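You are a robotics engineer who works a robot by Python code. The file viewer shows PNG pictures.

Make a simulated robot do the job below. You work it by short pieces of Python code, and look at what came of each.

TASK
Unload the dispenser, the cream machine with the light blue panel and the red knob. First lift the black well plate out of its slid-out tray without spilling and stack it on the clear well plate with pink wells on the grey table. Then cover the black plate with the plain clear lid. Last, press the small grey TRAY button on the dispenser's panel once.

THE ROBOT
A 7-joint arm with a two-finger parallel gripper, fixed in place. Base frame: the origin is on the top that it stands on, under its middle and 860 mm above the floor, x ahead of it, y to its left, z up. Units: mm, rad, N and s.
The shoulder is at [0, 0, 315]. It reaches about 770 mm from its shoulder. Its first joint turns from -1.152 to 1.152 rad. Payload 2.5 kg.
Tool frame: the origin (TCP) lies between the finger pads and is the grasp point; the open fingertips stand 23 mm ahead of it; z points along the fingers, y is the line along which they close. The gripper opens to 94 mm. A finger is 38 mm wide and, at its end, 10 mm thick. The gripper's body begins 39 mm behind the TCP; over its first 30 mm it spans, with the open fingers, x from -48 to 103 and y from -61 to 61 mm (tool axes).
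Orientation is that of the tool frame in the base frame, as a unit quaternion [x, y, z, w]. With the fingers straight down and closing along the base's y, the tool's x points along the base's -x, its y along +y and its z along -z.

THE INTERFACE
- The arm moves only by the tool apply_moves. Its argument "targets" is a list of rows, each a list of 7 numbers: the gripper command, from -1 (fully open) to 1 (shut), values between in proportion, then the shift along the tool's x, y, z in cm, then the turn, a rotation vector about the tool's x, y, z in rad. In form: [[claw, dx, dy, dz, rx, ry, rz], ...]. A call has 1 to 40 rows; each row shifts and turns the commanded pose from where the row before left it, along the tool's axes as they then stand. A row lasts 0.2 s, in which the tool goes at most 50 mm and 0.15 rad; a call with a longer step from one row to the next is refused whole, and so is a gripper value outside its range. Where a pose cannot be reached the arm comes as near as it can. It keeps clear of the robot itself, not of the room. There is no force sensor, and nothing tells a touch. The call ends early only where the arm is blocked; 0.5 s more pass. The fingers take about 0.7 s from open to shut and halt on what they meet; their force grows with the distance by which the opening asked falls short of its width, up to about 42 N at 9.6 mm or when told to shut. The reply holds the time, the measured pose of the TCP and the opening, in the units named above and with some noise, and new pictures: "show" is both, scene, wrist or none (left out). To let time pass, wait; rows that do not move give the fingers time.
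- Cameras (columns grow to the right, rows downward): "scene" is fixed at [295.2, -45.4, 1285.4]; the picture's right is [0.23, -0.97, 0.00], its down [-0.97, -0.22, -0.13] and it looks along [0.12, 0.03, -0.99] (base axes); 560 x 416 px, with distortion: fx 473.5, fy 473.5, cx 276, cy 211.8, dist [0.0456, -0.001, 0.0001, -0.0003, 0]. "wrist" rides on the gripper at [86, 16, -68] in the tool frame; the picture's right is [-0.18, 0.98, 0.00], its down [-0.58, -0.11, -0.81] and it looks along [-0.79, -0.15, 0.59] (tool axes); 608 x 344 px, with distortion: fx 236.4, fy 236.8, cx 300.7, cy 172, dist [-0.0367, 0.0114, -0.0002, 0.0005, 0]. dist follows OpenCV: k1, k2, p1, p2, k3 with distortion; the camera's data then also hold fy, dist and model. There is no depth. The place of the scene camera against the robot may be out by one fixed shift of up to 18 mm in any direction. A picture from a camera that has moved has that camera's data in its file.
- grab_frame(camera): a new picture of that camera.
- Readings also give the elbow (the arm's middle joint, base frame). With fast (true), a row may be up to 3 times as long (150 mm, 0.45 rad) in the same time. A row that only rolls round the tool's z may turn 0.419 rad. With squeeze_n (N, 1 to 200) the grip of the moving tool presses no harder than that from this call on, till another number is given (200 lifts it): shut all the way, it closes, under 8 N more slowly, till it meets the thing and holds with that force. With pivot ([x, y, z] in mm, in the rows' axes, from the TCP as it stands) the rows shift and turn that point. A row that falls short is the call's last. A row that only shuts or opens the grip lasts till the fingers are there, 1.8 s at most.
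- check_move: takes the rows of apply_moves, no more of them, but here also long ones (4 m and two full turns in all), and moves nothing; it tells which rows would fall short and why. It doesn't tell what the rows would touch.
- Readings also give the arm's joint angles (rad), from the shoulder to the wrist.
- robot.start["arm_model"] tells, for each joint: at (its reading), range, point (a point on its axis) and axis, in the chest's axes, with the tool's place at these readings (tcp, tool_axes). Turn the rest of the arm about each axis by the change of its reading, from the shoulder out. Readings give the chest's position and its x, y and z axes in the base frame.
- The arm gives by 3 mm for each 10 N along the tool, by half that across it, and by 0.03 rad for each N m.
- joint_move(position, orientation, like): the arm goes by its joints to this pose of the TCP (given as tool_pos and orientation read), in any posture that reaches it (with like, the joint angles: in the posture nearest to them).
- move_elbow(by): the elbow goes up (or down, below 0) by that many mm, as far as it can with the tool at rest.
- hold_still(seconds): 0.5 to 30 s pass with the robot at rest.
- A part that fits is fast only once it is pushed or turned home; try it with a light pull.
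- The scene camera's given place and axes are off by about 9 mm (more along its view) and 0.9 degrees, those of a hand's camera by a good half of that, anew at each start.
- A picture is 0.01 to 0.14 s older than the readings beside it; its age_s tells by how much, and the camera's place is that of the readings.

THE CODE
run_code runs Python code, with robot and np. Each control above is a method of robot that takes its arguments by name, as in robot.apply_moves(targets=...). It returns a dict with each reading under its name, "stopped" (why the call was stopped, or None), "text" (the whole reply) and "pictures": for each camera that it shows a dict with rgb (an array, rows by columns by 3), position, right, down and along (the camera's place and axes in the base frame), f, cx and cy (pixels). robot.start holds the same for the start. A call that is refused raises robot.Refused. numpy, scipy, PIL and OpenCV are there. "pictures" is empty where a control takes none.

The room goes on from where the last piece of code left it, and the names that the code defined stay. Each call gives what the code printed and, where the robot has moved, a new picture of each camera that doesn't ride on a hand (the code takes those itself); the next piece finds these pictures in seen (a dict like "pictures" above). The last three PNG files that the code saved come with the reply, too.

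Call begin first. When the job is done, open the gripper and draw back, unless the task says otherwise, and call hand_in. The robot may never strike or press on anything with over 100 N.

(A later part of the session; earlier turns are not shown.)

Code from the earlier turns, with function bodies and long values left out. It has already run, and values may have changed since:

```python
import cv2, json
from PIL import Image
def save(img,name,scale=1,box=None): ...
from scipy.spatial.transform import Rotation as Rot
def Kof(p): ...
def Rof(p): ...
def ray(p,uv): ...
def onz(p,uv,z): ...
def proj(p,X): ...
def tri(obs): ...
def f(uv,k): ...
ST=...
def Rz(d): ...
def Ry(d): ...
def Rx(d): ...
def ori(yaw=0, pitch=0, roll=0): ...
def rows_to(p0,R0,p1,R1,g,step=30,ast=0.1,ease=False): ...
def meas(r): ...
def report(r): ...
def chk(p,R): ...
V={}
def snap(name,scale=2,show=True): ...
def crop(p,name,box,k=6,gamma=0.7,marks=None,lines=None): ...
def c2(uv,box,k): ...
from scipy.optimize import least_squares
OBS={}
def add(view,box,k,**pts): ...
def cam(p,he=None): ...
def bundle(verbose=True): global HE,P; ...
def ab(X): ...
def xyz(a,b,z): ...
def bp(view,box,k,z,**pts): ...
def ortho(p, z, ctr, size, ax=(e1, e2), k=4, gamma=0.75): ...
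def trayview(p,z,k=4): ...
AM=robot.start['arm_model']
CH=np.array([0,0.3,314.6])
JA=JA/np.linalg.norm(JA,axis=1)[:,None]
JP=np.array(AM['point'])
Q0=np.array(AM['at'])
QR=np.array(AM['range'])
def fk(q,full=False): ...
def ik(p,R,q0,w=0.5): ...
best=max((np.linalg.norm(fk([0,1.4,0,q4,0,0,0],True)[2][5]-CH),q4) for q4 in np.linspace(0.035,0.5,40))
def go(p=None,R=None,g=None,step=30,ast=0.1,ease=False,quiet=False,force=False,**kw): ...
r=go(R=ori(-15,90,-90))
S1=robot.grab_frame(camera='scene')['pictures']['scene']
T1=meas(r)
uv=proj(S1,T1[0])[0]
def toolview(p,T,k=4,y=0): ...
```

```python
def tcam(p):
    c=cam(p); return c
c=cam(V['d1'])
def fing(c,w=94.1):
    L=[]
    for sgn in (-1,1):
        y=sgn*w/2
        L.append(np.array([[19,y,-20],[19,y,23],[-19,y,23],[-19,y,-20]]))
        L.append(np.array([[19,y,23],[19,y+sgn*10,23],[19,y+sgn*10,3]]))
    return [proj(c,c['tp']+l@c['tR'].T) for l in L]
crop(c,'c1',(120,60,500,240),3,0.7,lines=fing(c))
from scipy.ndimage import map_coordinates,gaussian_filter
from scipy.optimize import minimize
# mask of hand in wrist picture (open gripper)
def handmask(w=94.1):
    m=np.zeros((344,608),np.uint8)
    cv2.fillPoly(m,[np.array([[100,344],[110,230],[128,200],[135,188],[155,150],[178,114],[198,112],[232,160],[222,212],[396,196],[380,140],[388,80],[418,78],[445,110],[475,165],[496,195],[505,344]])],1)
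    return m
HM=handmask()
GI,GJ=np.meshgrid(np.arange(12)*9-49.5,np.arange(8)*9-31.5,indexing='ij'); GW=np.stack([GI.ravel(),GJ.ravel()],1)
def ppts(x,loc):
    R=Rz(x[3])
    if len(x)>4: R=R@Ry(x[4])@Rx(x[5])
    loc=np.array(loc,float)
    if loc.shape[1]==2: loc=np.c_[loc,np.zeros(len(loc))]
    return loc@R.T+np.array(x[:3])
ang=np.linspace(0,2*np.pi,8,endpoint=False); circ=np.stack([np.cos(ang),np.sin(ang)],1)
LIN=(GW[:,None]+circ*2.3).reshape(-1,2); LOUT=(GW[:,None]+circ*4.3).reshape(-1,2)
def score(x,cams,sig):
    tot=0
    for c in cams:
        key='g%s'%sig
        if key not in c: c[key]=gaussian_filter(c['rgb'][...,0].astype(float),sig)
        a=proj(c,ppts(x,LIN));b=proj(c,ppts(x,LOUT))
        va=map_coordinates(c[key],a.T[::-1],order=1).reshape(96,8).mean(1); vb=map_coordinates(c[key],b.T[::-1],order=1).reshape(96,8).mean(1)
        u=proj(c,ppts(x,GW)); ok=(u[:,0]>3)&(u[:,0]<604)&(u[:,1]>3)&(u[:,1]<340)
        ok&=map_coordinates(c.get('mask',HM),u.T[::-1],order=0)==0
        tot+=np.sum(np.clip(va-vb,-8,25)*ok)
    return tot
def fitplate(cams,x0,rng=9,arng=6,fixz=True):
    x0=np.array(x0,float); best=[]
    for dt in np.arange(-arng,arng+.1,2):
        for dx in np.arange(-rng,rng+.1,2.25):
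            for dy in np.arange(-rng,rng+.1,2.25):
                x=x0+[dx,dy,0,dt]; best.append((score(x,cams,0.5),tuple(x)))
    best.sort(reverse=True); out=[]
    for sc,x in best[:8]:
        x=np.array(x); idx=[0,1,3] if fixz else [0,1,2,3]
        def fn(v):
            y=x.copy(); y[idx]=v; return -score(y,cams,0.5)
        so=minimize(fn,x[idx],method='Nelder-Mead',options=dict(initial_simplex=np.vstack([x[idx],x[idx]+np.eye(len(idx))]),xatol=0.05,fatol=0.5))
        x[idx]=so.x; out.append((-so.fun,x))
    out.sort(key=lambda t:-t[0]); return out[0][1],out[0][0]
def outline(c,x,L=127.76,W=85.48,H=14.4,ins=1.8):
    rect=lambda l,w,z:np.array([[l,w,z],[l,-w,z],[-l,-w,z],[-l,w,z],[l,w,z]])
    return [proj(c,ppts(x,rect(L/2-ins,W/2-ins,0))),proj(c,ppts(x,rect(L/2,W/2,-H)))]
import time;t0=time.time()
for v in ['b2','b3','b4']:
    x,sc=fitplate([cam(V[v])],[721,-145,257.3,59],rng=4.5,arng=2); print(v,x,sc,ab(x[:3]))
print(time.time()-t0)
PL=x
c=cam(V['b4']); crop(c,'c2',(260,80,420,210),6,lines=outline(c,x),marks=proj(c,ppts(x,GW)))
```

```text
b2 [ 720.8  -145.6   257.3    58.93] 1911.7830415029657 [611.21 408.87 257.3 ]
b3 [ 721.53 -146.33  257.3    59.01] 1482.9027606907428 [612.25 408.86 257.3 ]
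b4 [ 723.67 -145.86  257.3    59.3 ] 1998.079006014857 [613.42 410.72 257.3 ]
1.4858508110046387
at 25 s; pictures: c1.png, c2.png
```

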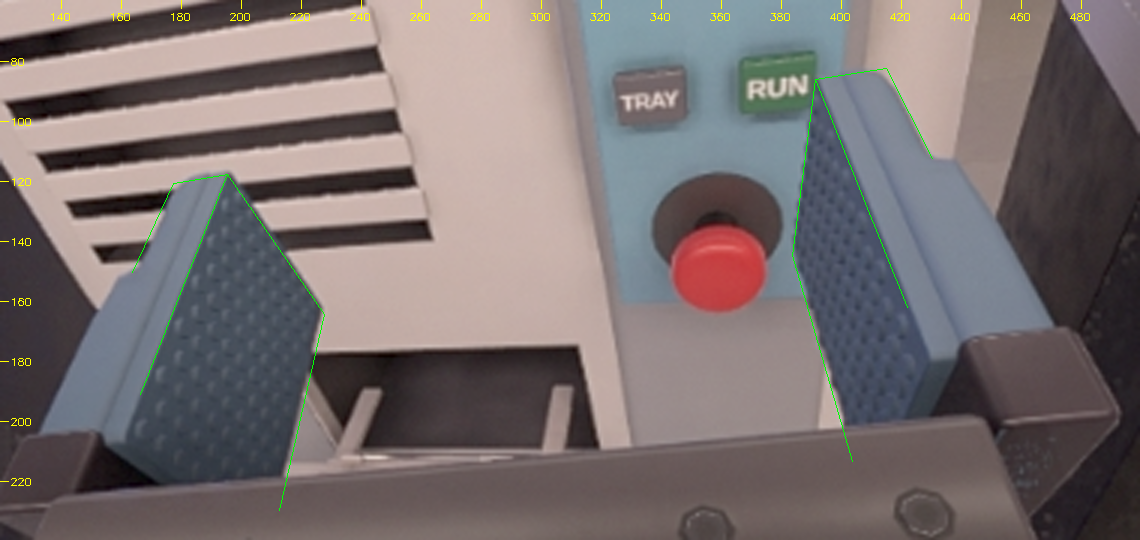

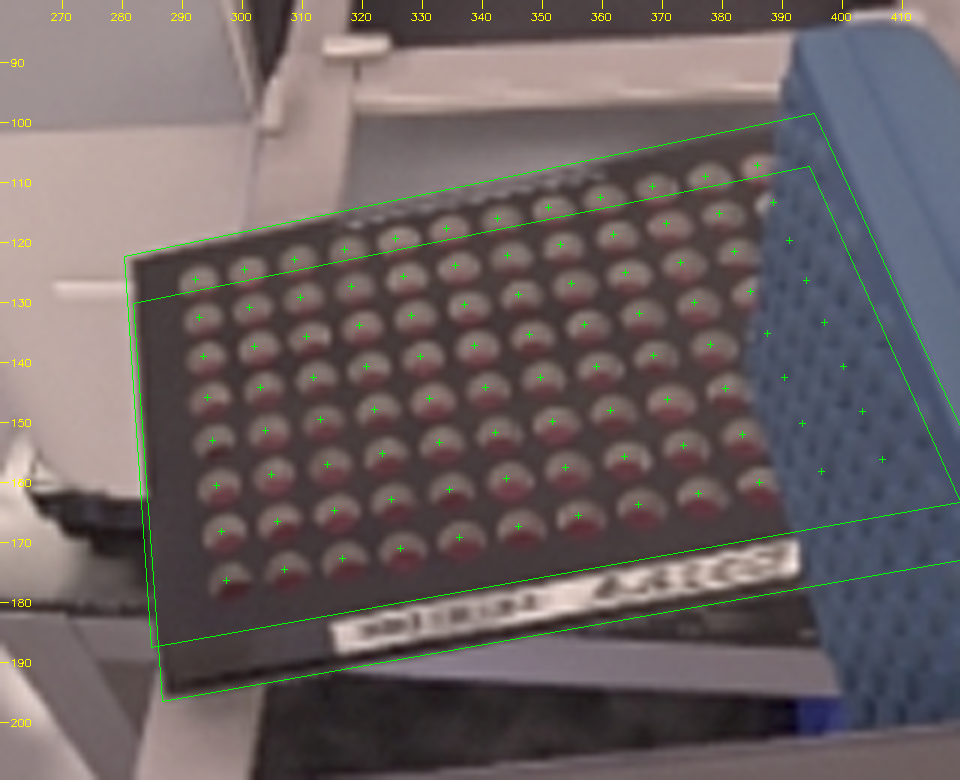

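```python
r=go([400,-80,480],ori(-10,30,0),ast=0.14)
r=go([270,-90,170],ori(0,0,0)); snap('p1')
r=go([300,-140,150],ori(55,0,0)); snap('p2')
r=go([310,-30,150],ori(-60,0,0),ast=0.14); snap('p3')
```

```text
t 27.8 pos [401.8 -76.1 480.4] err [1.8 3.9 0.4] rot err deg [ 0.07  0.08 -0.44] grip 94.1 q [0.84, -0.023, 0.635, 1.639, 0.028, 1.0, -0.028] elb [22.0, -0.2, 614.9] stop None
t 30.7 pos [268.2 -87.3 170.8] err [-1.8  2.7  0.8] rot err deg [ 0.34  0.   -0.46] grip 94.1 q [0.763, 0.342, 0.485, 2.344, -0.314, 0.515, -0.017] elb [97.7, -76.1, 590.5] stop None
t 33.1 pos [ 300.8 -138.7  149.2] err [ 0.8  1.3 -0.8] rot err deg [ 0.2   0.11 -0.23] grip 94.1 q [0.939, 0.548, 0.585, 2.161, -0.548, 0.585, -0.909] elb [116.3, -133.3, 557.2] stop None
t 36.4 pos [310.4 -28.6 150. ] err [0.4 1.4 0. ] rot err deg [-0.2   0.11 -0.67] grip 94.1 q [0.145, 0.435, 0.065, 2.238, -0.068, 0.473, 1.031] elb [148.3, -17.4, 576.3] stop None
at 36 s; pictures: scene, p1.png, p2.png, p3.png
```

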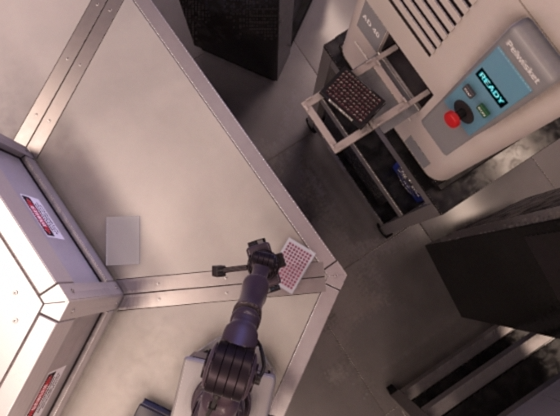

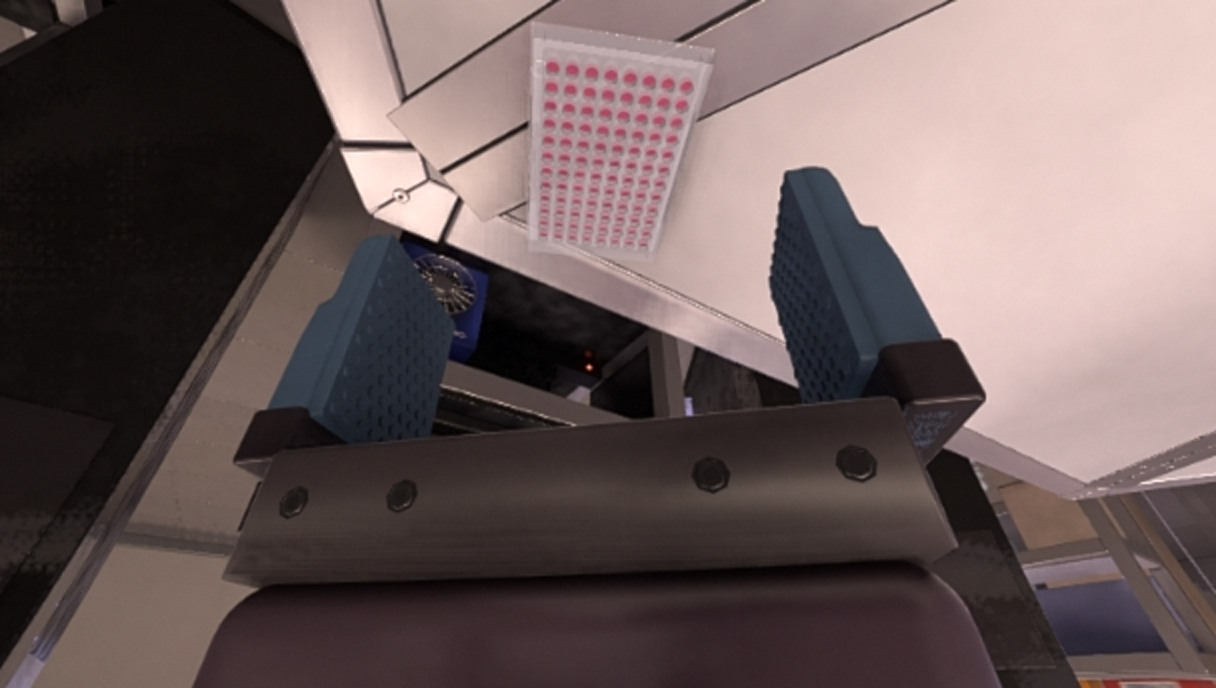

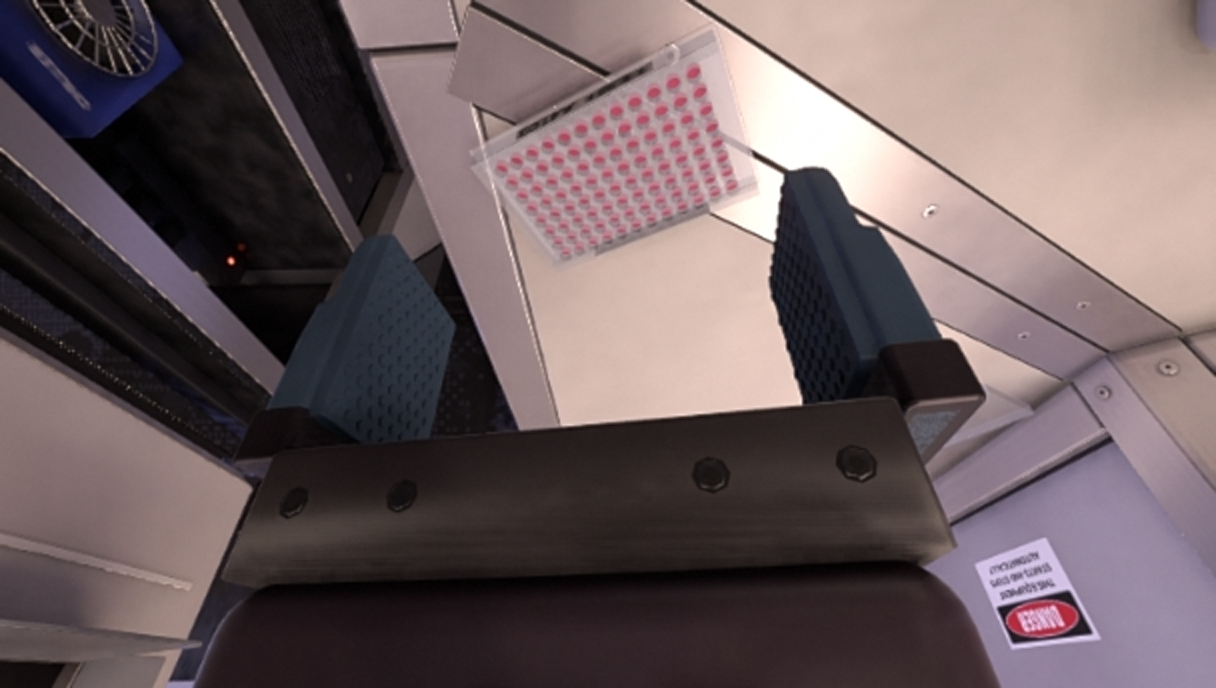

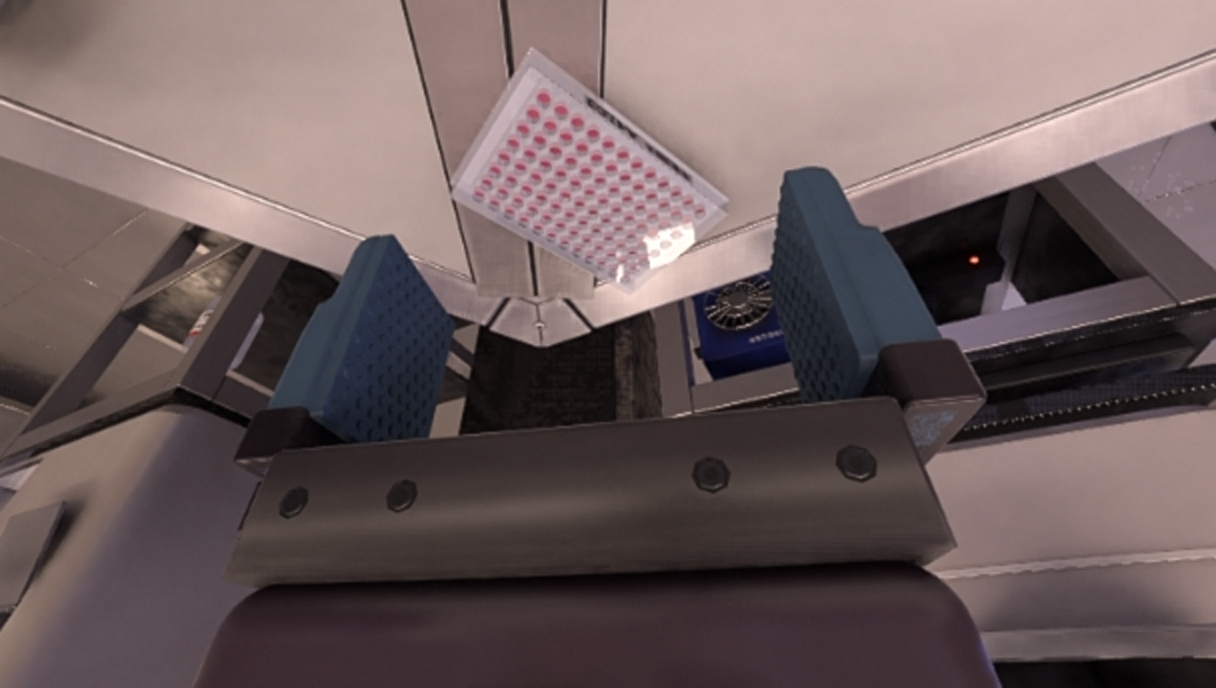

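```python
crop(V['p1'],'c1',(240,0,380,140),7,1.3)
crop(V['p2'],'c2',(225,0,395,145),7,1.3)
crop(V['p3'],'c3',(215,15,375,175),7,1.3)
```

```text
at 36 s; pictures: c1.png, c2.png, c3.png
```

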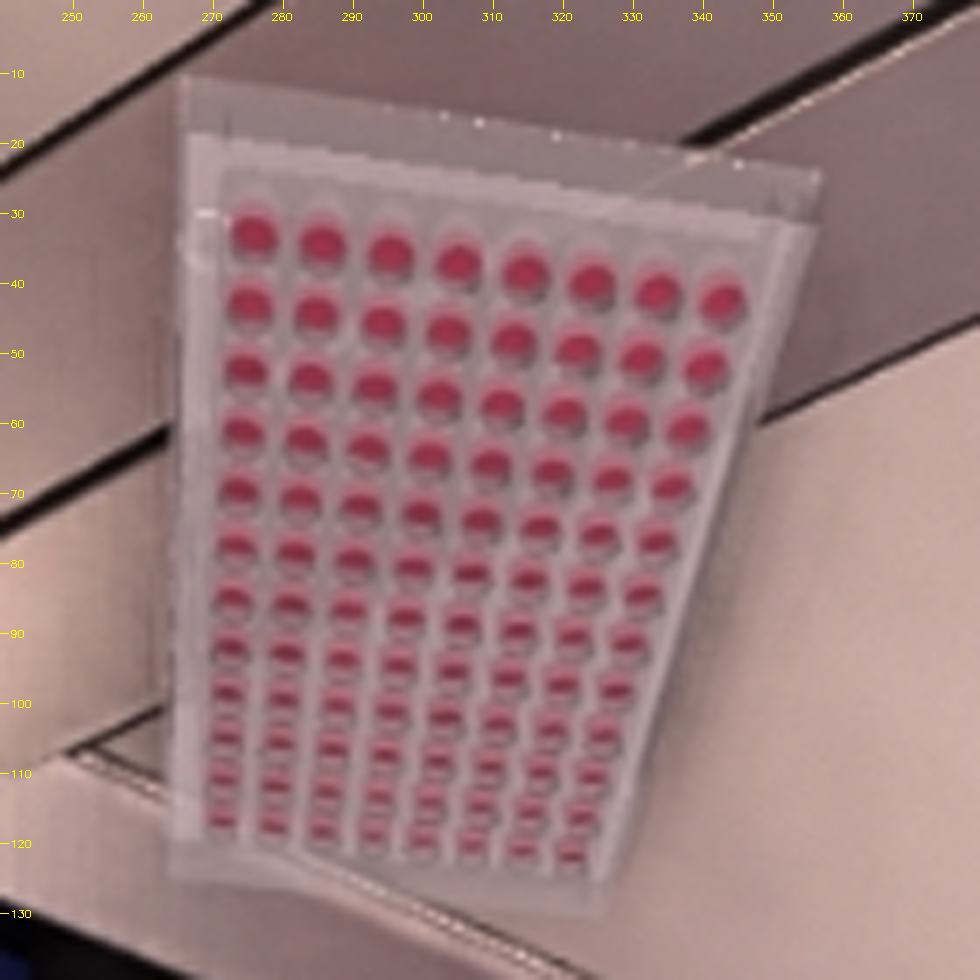

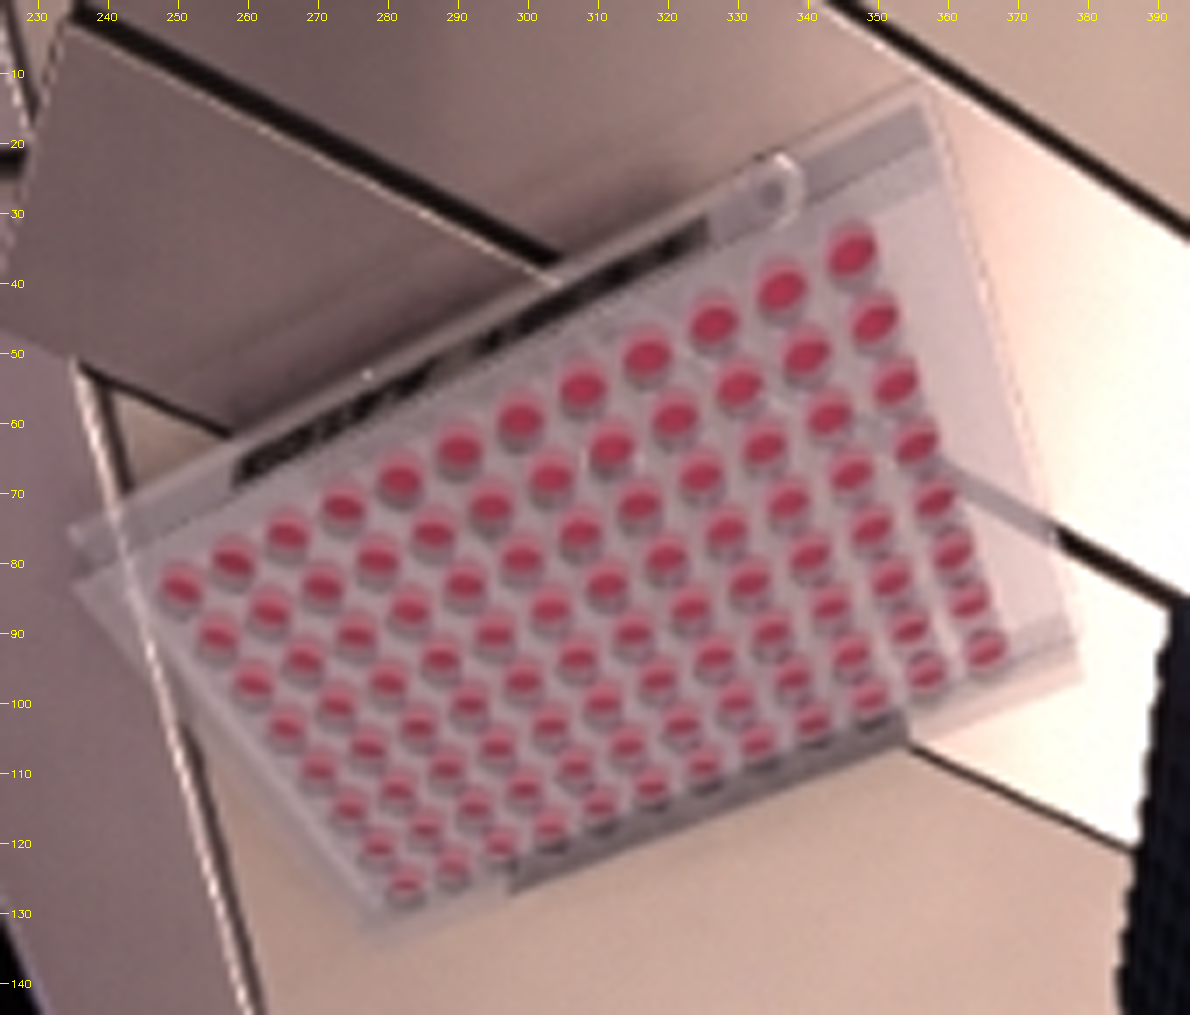

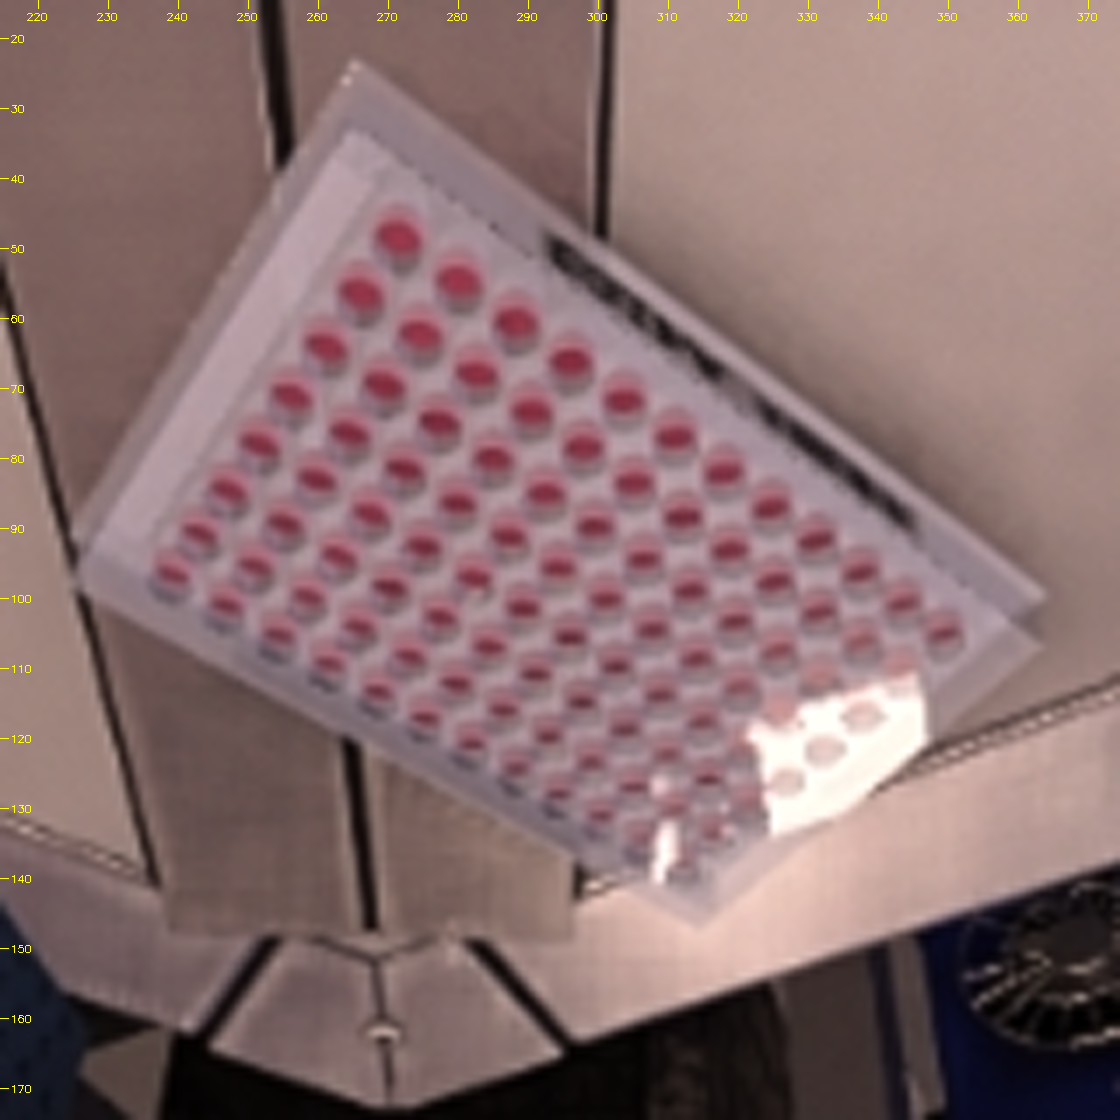

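```python
add('p1',(240,0),7,kNRb=(180,73),kNRt=(188,133),kNLb=(822,172),kNLt=(815,226),kFRt=(167,878),kFLt=(604,913))
add('p2',(225,0),7,kNRb=(921,78),kNLt=(1083,680),kFLt=(367,934),kFRt=(72,585),kFRb=(68,530))
add('p3',(215,15),7,kNLb=(356,57),kNLt=(356,128),kNRt=(75,587),kFRt=(704,925),kFLt=(1043,648),kFLb=(1046,596))
cs=bundle(False)
for n in P:
    if n[0]=='k': print(n,P[n],[np.round(proj(cs[v],P[n])[0]-uv,1) for v,uv in OBS[n].items()])
K=np.array([P[n] for n in ['kNRt','kNLt','kFLt','kFRt']]); print(K.mean(0),[ (np.linalg.norm(K[i]-K[i-1]),np.degrees(np.arctan2(*(K[i]-K[i-1])[1::-1]))) for i in range(4)])
print(P['A1'],P['H12'],P['btn'])
r=go([330,60,300],ori(10,0,0),ast=0.14)
r=go([290,220,280],ori(65,0,0),ast=0.14); snap('l1')
```

```text
HE [-0.3   2.52 -1.1 ] [0.41 0.14 0.2 ] sd [1.05 0.56 1.18] [0.1  0.1  0.16] rms 0.6968485151421469
knob [ 668.78 -335.41  369.02] [array([0. , 0.1]), array([-0. , -0.1])]
kNRb [ 257.09 -112.52    1.24] [array([0.2, 0.2]), array([ 0.1, -0.2])]
kNRt [ 259.34 -111.27   14.39] [array([-0. ,  0.1]), array([-0.1, -0.1])]
kNLb [283.63 -33.02   2.5 ] [array([ 0.1, -0.1]), array([0.1, 0.1])]
kNLt [285.24 -35.8   14.  ] [array([-0.,  0.]), array([ 0.1, -0. ]), array([ 0., -0.])]
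kFRt [ 374.28 -150.76   14.09] [array([ 0.3, -0.4]), array([-0.1, -0. ]), array([0. , 0.4])]
kFLt [400.56 -76.21  12.3 ] [array([-0.8,  0. ]), array([-0.1,  1.6]), array([-0.2, -0.6])]
[329.85 -93.51  13.69] [(np.float64(121.53043073764583), np.float64(161.03545939796797)), (np.float64(79.7906758318112), np.float64(71.06229058237062)), (np.float64(122.20961858231188), np.float64(-19.313528929782695)), (np.float64(79.06817437652111), np.float64(-109.41978421244248))]
[ 773.7  -119.17  257.38] [ 668.87 -171.53  257.37] [ 698.49 -334.52  432.41]
t 38.6 pos [328.5  62.4 299.8] err [-1.5  2.4 -0.2] rot err deg [ 0.1   0.12 -0.24] grip 94.1 q [0.166, 0.147, 0.382, 1.998, -0.063, 1.009, 0.075] elb [68.4, 1.8, 608.3] stop None
t 40.5 pos [290.5 220.4 281.8] err [0.5 0.4 1.8] rot err deg [ 0.17  0.38 -0.07] grip 94.1 q [-0.051, 0.319, 0.7, 1.911, -0.236, 0.997, -0.278] elb [114.9, 24.9, 592.3] stop None
at 40 s; pictures: scene, l1.png
```

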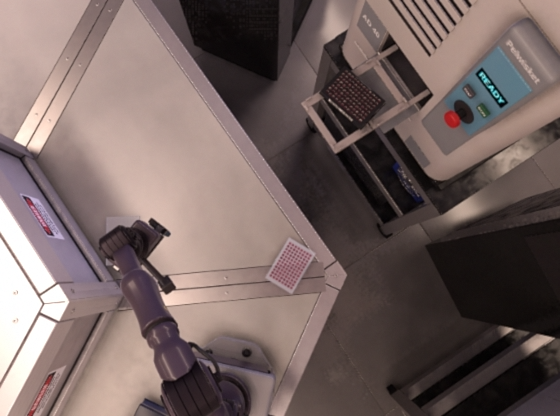

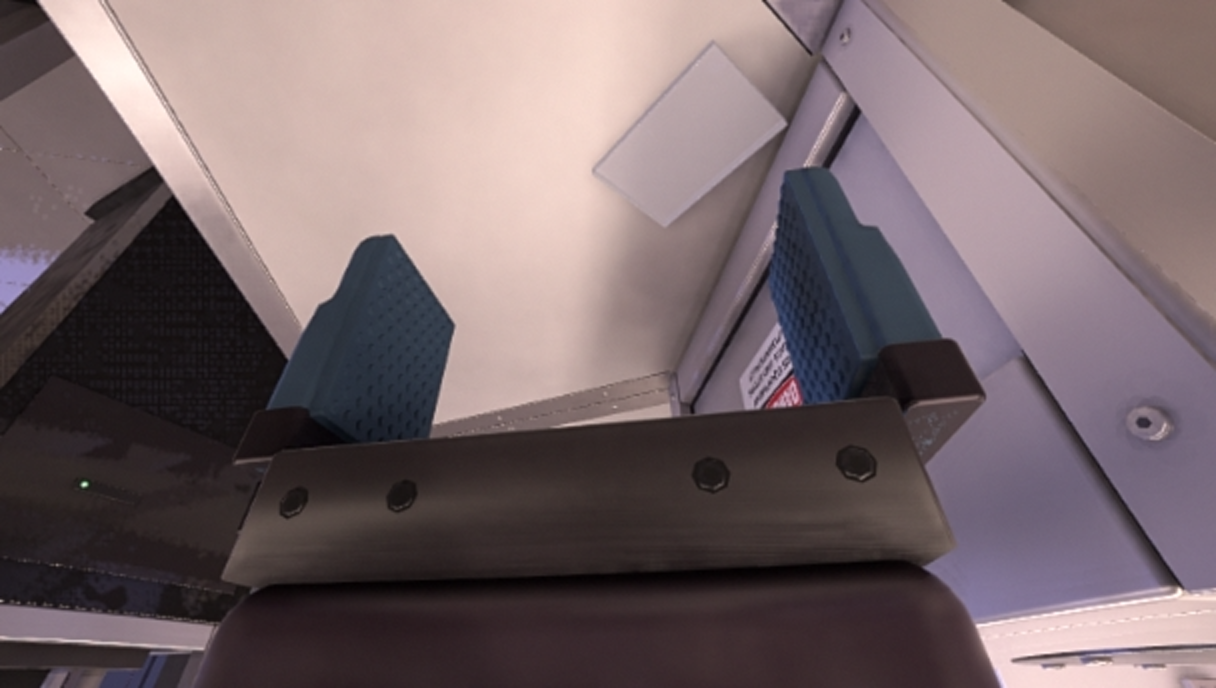

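```python
C1=cam(V['l1'])
for uv in [(818,55),(675,372),(790,128),(713,40),(594,172),(666,226),(787,124)]: print(uv,onz(C1,f(uv,2),0))
r=go([370,270,160],ori(100,0,0),ast=0.14); snap('l2')
r=go([400,350,150],ori(140,0,0),ast=0.14); snap('l3')
```

```text
(818, 55) [194.74 353.54   0.  ]
(675, 372) [467.75 646.71   0.  ]
(790, 128) [228.15 394.89   0.  ]
(713, 40) [250.24 302.49   0.  ]
(594, 172) [375.17 336.57   0.  ]
(666, 226) [354.62 422.11   0.  ]
(787, 124) [229.  390.3   0. ]
t 42.1 pos [369.8 273.7 159.5] err [-0.2  3.7 -0.5] rot err deg [-0.24 -0.1   0.07] grip 94.1 q [-0.204, 0.846, 0.628, 1.585, -0.595, 0.909, -0.7] elb [229.1, 68.2, 495.1] stop None
t 43.5 pos [401.5 352.5 150.5] err [1.5 2.5 0.5] rot err deg [-0.14  0.29 -0.24] grip 94.1 q [-0.353, 1.114, 0.733, 1.138, -0.719, 1.141, -1.356] elb [256.1, 112.6, 431.6] stop None
at 44 s; pictures: scene, l2.png, l3.png
```

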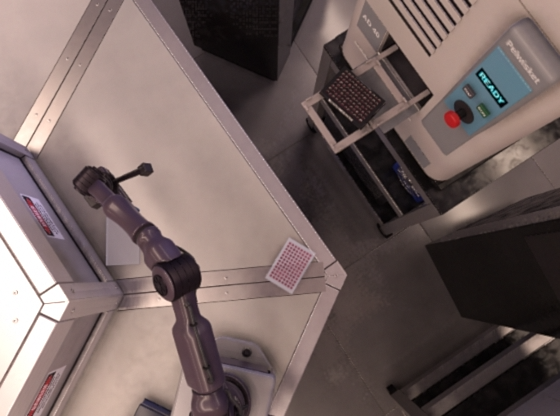

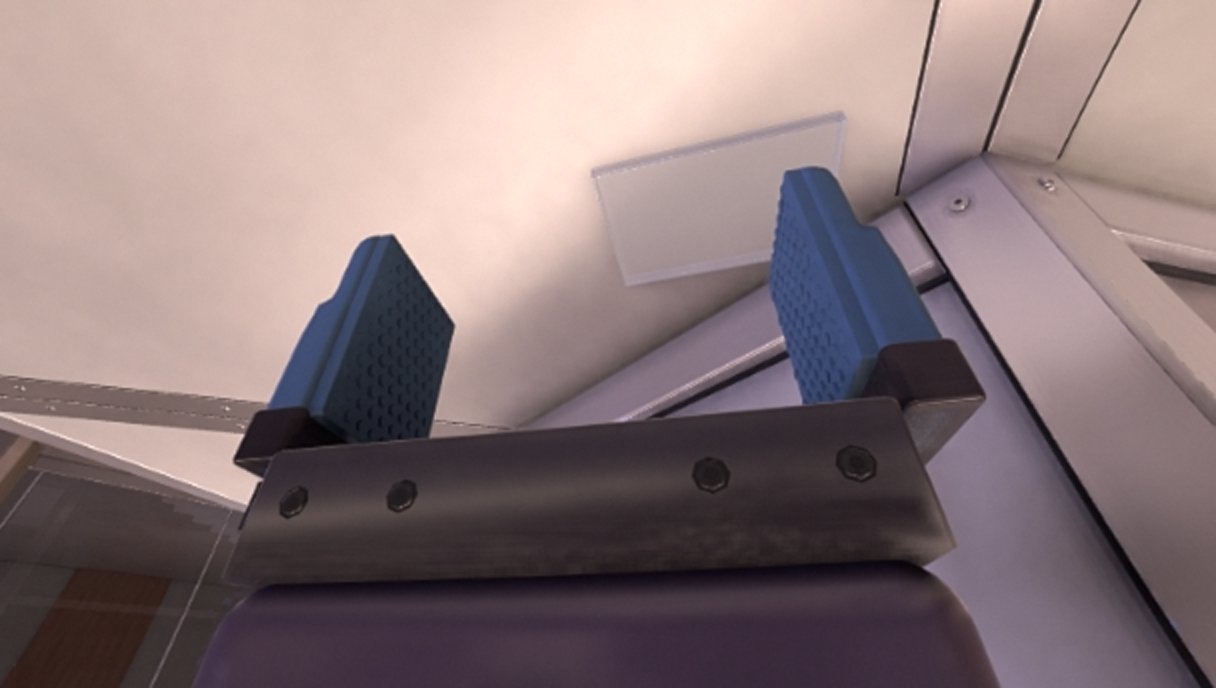

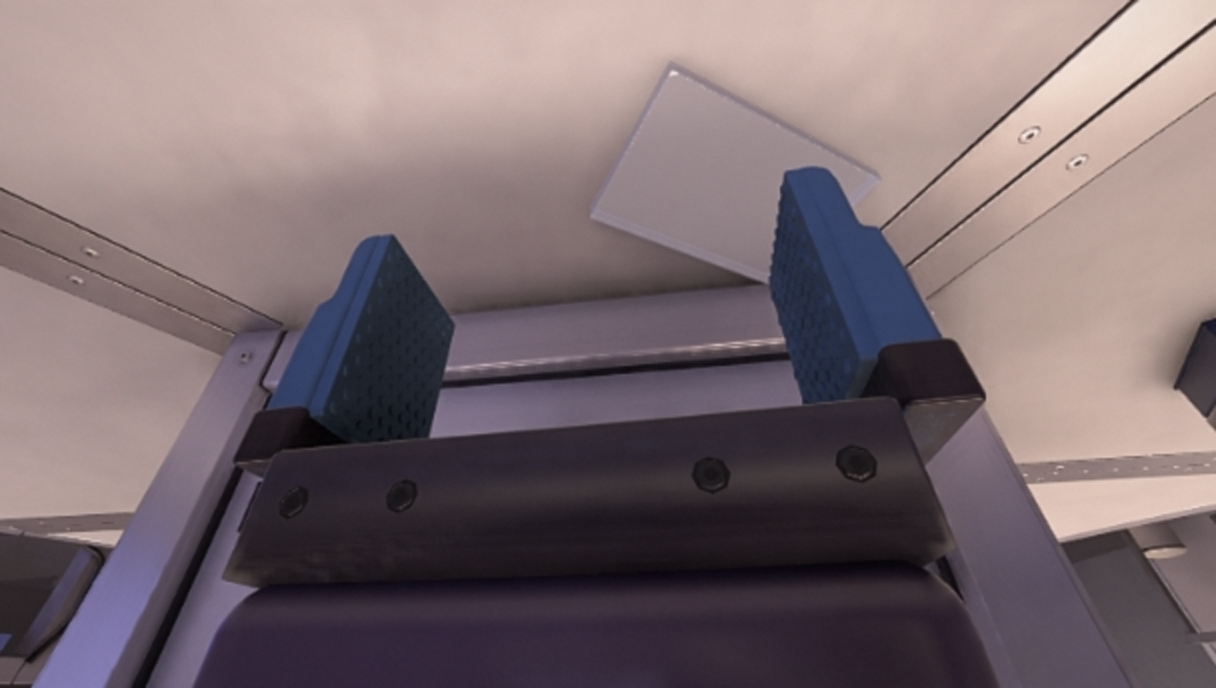

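```python
crop(V['l1'],'c1',(280,0,440,130),7,1.2)
crop(V['l2'],'c2',(285,40,505,160),5,1.2)
crop(V['l3'],'c3',(285,20,455,160),7,1.2)
r=go([380,200,220],ori(80,0,0),ast=0.14)
r=go([380,20,350],ori(0,20,0),ast=0.14)
```

```text
t 45.5 pos [379.5 200.5 220.2] err [-0.5  0.5  0.2] rot err deg [ 0.24 -0.1  -0.55] grip 94.1 q [-0.007, 0.63, 0.642, 1.707, -0.445, 0.951, -0.567] elb [195.9, 18.7, 543.4] stop None
t 48.2 pos [380.3  21.  349.7] err [ 0.3  1.  -0.3] rot err deg [ 0.02  0.08 -0.11] grip 94.1 q [0.333, 0.045, 0.41, 1.969, -0.061, 0.787, 0.11] elb [39.5, -1.7, 613.5] stop None
at 48 s; pictures: scene, c1.png, c2.png, c3.png
```

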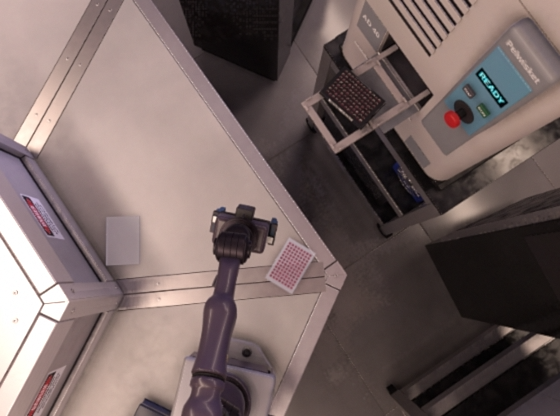

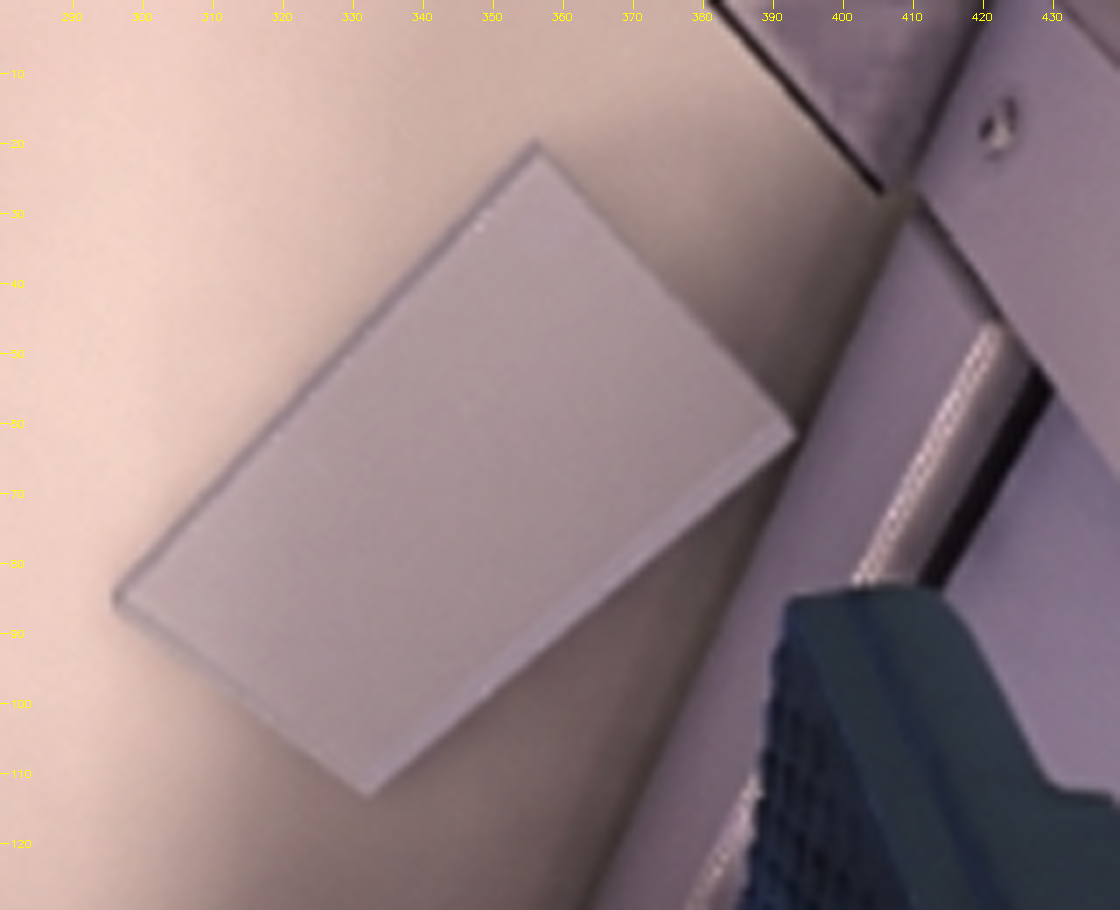

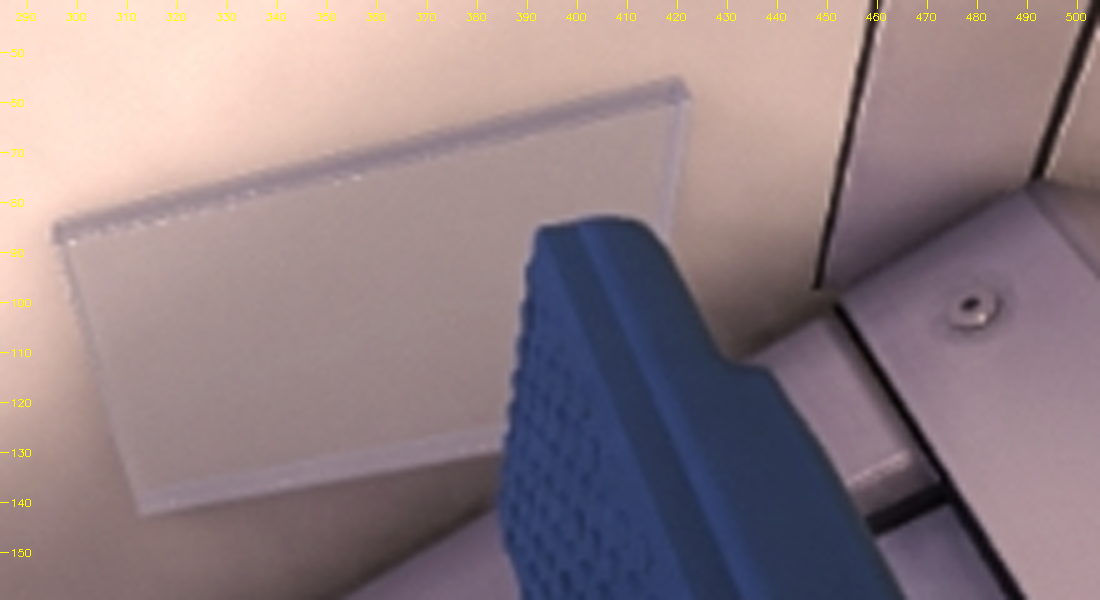

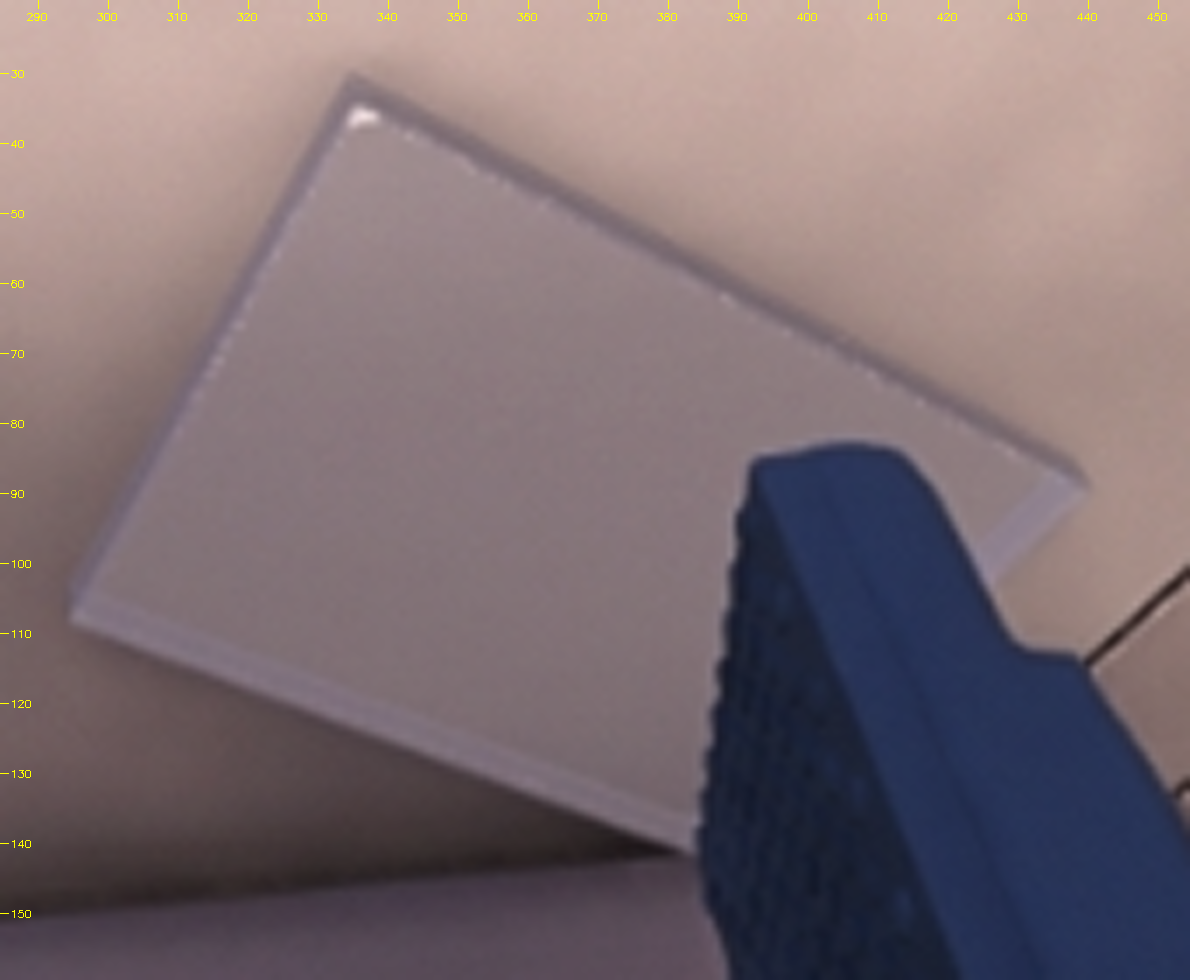

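```python
add('l1',(280,0),7,dNRb=(536,139),dFRb=(112,593),dFRt=(113,607),dFLt=(367,799),dNLt=(799,435),scr=(998,129),stripe=(884,193))
add('l2',(285,40),5,dNRb=(681,75),dNRt=(690,98),dFRb=(53,221),dFRt=(55,245),dFLt=(140,517),scr=(973,307),stripe=(819,290))
add('l3',(285,20),7,dFRb=(348,72),dFLt=(68,621),dNRb=(1076,462),dNRt=(1091,488))
cs=bundle(False)
for n in P:
    if n[:2] in('dN','dF') or n in('scr','stripe'): print(n,P[n],[np.round(proj(cs[v],P[n])[0]-uv,1) for v,uv in OBS[n].items()])
print('NLt',onz(cs['l1'],OBS['dNLt']['l1'],8))
print('wall',[onz(cs['l3'],c2(uv,(285,20),7),0) for uv in [(0,915),(670,855)]],onz(cs['l2'],c2((1030,185),(285,40),5),0),onz(cs['l2'],c2((838,303),(285,40),5),0))
def pose_pt(R,loc,X): return np.array(X)-R@np.array(loc,float)
LT=[-19,-47,23]; RT=[-19,47,23]
def handpts(p,R,w=94):
    d={'Ltip':[-19,-w/2,23],'Lout':[-19,-w/2-10,23],'Rtip':[-19,w/2,23],'Rout':[-19,w/2+10,23],'Lblk':[-20,-w/2-14,-24],'Rblk':[-20,w/2+14,-24],'bodyL':[-27,-50,-39],'bodyR':[-27,50,-39],'bumpL':[-48,-20,-50],'bumpR':[-48,20,-50]}
    for k,v in d.items(): print('  ',k,ab(p+R@np.array(v)))
for roll in (-165,-195):
    R=ori(-33,70,roll); p=pose_pt(R,LT,xyz(596,478,250)); print(roll,p,np.linalg.norm(p-171*R[:,2]-CH)); handpts(p,R)
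    for q0 in ([0.3,1.3,0.5,0.5,-2.2,0.6,-0.8],[0.1,1.3,0,0.5,0.9,0.6,2.2],[0.1,1.3,0,0.5,-0.9,0.6,-2.2]): print(ik(p,R,q0,0.2))
```

```text
HE [-0.4   2.46 -1.22] [0.44 0.14 0.21] sd [1.   0.55 1.13] [0.1  0.1  0.16] rms 0.6640814449876181
dNRb [249.53 300.95   0.51] [array([-0.1, -0.3]), array([-0. ,  0.5]), array([ 0. , -0.1])]
dFRb [374.05 332.47   0.19] [array([ 0.1, -0.2]), array([-0.1,  0.2]), array([ 0. , -0.1])]
dFRt [373.37 331.88   9.17] [array([0.1, 0.5]), array([ 0.1, -0.2])]
dFLt [353.12 415.61   8.68] [array([-0. , -0.1]), array([-0.2, -0.1]), array([0. , 0.2])]
scr [180.2  337.84  24.03] [array([-0. , -0.1]), array([-0. ,  0.1])]
stripe [197.44 350.84  -0.12] [array([0. , 0.1]), array([ 0. , -0.1])]
dNRt [250.06 301.17   7.87] [array([-0.1, -0.1]), array([0. , 0.1])]
NLt [228.06 384.67   8.  ]
wall [array([315.64, 485.72,   0.  ]), array([225.75, 391.92,   0.  ])] [164.58 324.32   0.  ] [191.22 354.5   -0.  ]
-165 [ 715.38 -117.67  263.68] 581.4650336165406
   Ltip [596. 478. 250.]
   Lout [594.82 487.63 252.43]
   Rtip [607.05 387.5  227.14]
   Rout [608.23 377.87 224.71]
   Lblk [550.81 482.33 268.57]
   Rblk [565.16 364.87 238.9 ]
   bodyL [535.68 470.04 264.67]
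   bodyR [547.44 373.76 240.35]
   bumpL [521.18 442.82 242.08]
   bumpR [525.88 404.31 232.35]
(array([ 0.25,  1.26,  0.59,  0.71, -1.95,  0.68, -1.28]), np.float64(0.00035245186255495096))
(array([ 0.11,  1.21,  0.16,  0.71,  1.53, -0.54,  1.91]), np.float64(0.0007030228603639452))
(array([-0.1 ,  1.23, -0.44,  0.71, -0.97,  0.36, -1.35]), np.float64(0.0011914136088589406))
-195 [ 727.72 -113.95  286.54] 594.3348269956899
   Ltip [596. 478. 250.]
   Lout [593.09 487.25 247.57]
   Rtip [623.32 391.01 272.86]
   Rout [626.23 381.76 275.29]
   Lblk [548.49 481.3  261.76]
   Rblk [583.95 368.4  291.43]
   bodyL [536.04 465.88 263.21]
   bodyR [565.1  373.34 287.54]
   bumpL [529.02 429.16 255.21]
   bumpR [540.65 392.14 264.94]
(array([ 0.2 ,  1.32,  0.66,  0.51, -1.85,  0.69, -2.02]), np.float64(0.0012775395835907814))
(array([-0.31,  1.57, -1.72,  0.76,  1.57,  0.44,  3.  ]), np.float64(18.936926822196845))
(array([ 0.  ,  1.27, -0.16,  0.51, -1.05,  0.49, -2.06]), np.float64(0.0003518685559754827))
at 48 s; pictures: none, as the robot has not moved
```

```python
def jmove(p,R,like):
    r=robot.joint_move(position=[float(v) for v in p],orientation=[float(v) for v in Rot.from_matrix(R).as_quat()],like=[float(v) for v in like])
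    ST['last']=r; ST['p'],ST['R']=np.array(p,float),R; report(r); return r
R1=ori(-36,71,-195)
pL=pose_pt(R1,LT,xyz(595,480,250)); print(pL,np.linalg.norm(pL-171*R1[:,2]-CH)); handpts(pL,R1)
pe=pose_pt(R1,LT,xyz(608,449,250)); print(pe,np.linalg.norm(pe-171*R1[:,2]-CH))
qL,e=ik(pL,R1,[0.2,1.32,0.66,0.51,-1.85,0.69,-2.02],0.2); print(qL,e)
pm=np.array([570,-70,400]); qm,e=ik(pm,R1,qL,0.2); print(qm,e)
r=jmove(pm,R1,qm)
r=go(pL+[-20,5,45]); 
r=go(pL+[0,0,30],step=15)
def look(name,x0=None,box=(150,20,480,230),k=4,fit=True,rng=6.75,arng=4):
    global PL
    snap(name,show=False); c=cam(V[name])
    x=PL if x0 is None else x0
    if fit:
        x,sc=fitplate([c],x,rng=rng,arng=arng); print('plate',x,'score',round(sc),'ab',ab(x[:3]),'delta',x[3]-44.8); PL=x
    crop(c,name,box,k,lines=outline(c,x),marks=proj(c,ppts(x,GW[[0,7,88,95]])))
    return c
PL=np.array([721.3,-145.4,257.3,59])
c=look('e1')
```

```text
[ 726.5  -109.78  286.34] 596.5168050807753
   Ltip [595. 480. 250.]
   Lout [592.62 489.4  247.55]
   Rtip [617.34 391.64 273.  ]
   Rout [619.71 382.24 275.45]
   Lblk [547.54 485.75 260.96]
   Rblk [576.53 371.07 290.82]
   bodyL [534.27 471.   262.14]
   bodyR [558.03 377.   286.62]
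   bumpL [525.48 434.72 253.89]
   bumpR [534.98 397.12 263.68]
[ 713.67 -140.85  286.34] 585.3235808859569
[ 0.16  1.34  0.64  0.46 -1.86  0.74 -1.99] 4.081975916173619e-05
[ 0.44  0.56  0.69  1.58 -1.86  0.9  -1.54] 0.0005060004985244678
t 51.1 pos [569.2 -70.  399.6] err [-0.8  0.  -0.4] rot err deg [ 0.02 -0.21  0.14] grip 94.1 q [0.396, 0.546, 0.627, 1.58, -1.845, 0.869, -1.522] elb [167.2, -54.5, 561.1] stop None
t 52.8 pos [ 705.3 -104.5  332.6] err [-1.2   0.28  1.26] rot err deg [ 0.1  -0.14  0.02] grip 94.1 q [0.206, 1.121, 0.538, 0.742, -1.794, 0.764, -1.88] elb [278.5, -44.2, 425.5] stop None
t 53.7 pos [ 725.9 -108.9  316.5] err [-0.6   0.88  0.16] rot err deg [ 0.07 -0.16 -0.13] grip 94.1 q [0.141, 1.288, 0.565, 0.442, -1.723, 0.737, -2.063] elb [293.6, -28.5, 376.3] stop None
plate [ 728.46 -150.09  257.3    58.82] score 1018 ab [619.8  411.13 257.3 ] delta 14.015533860936173
at 54 s; pictures: scene, e1.png
```

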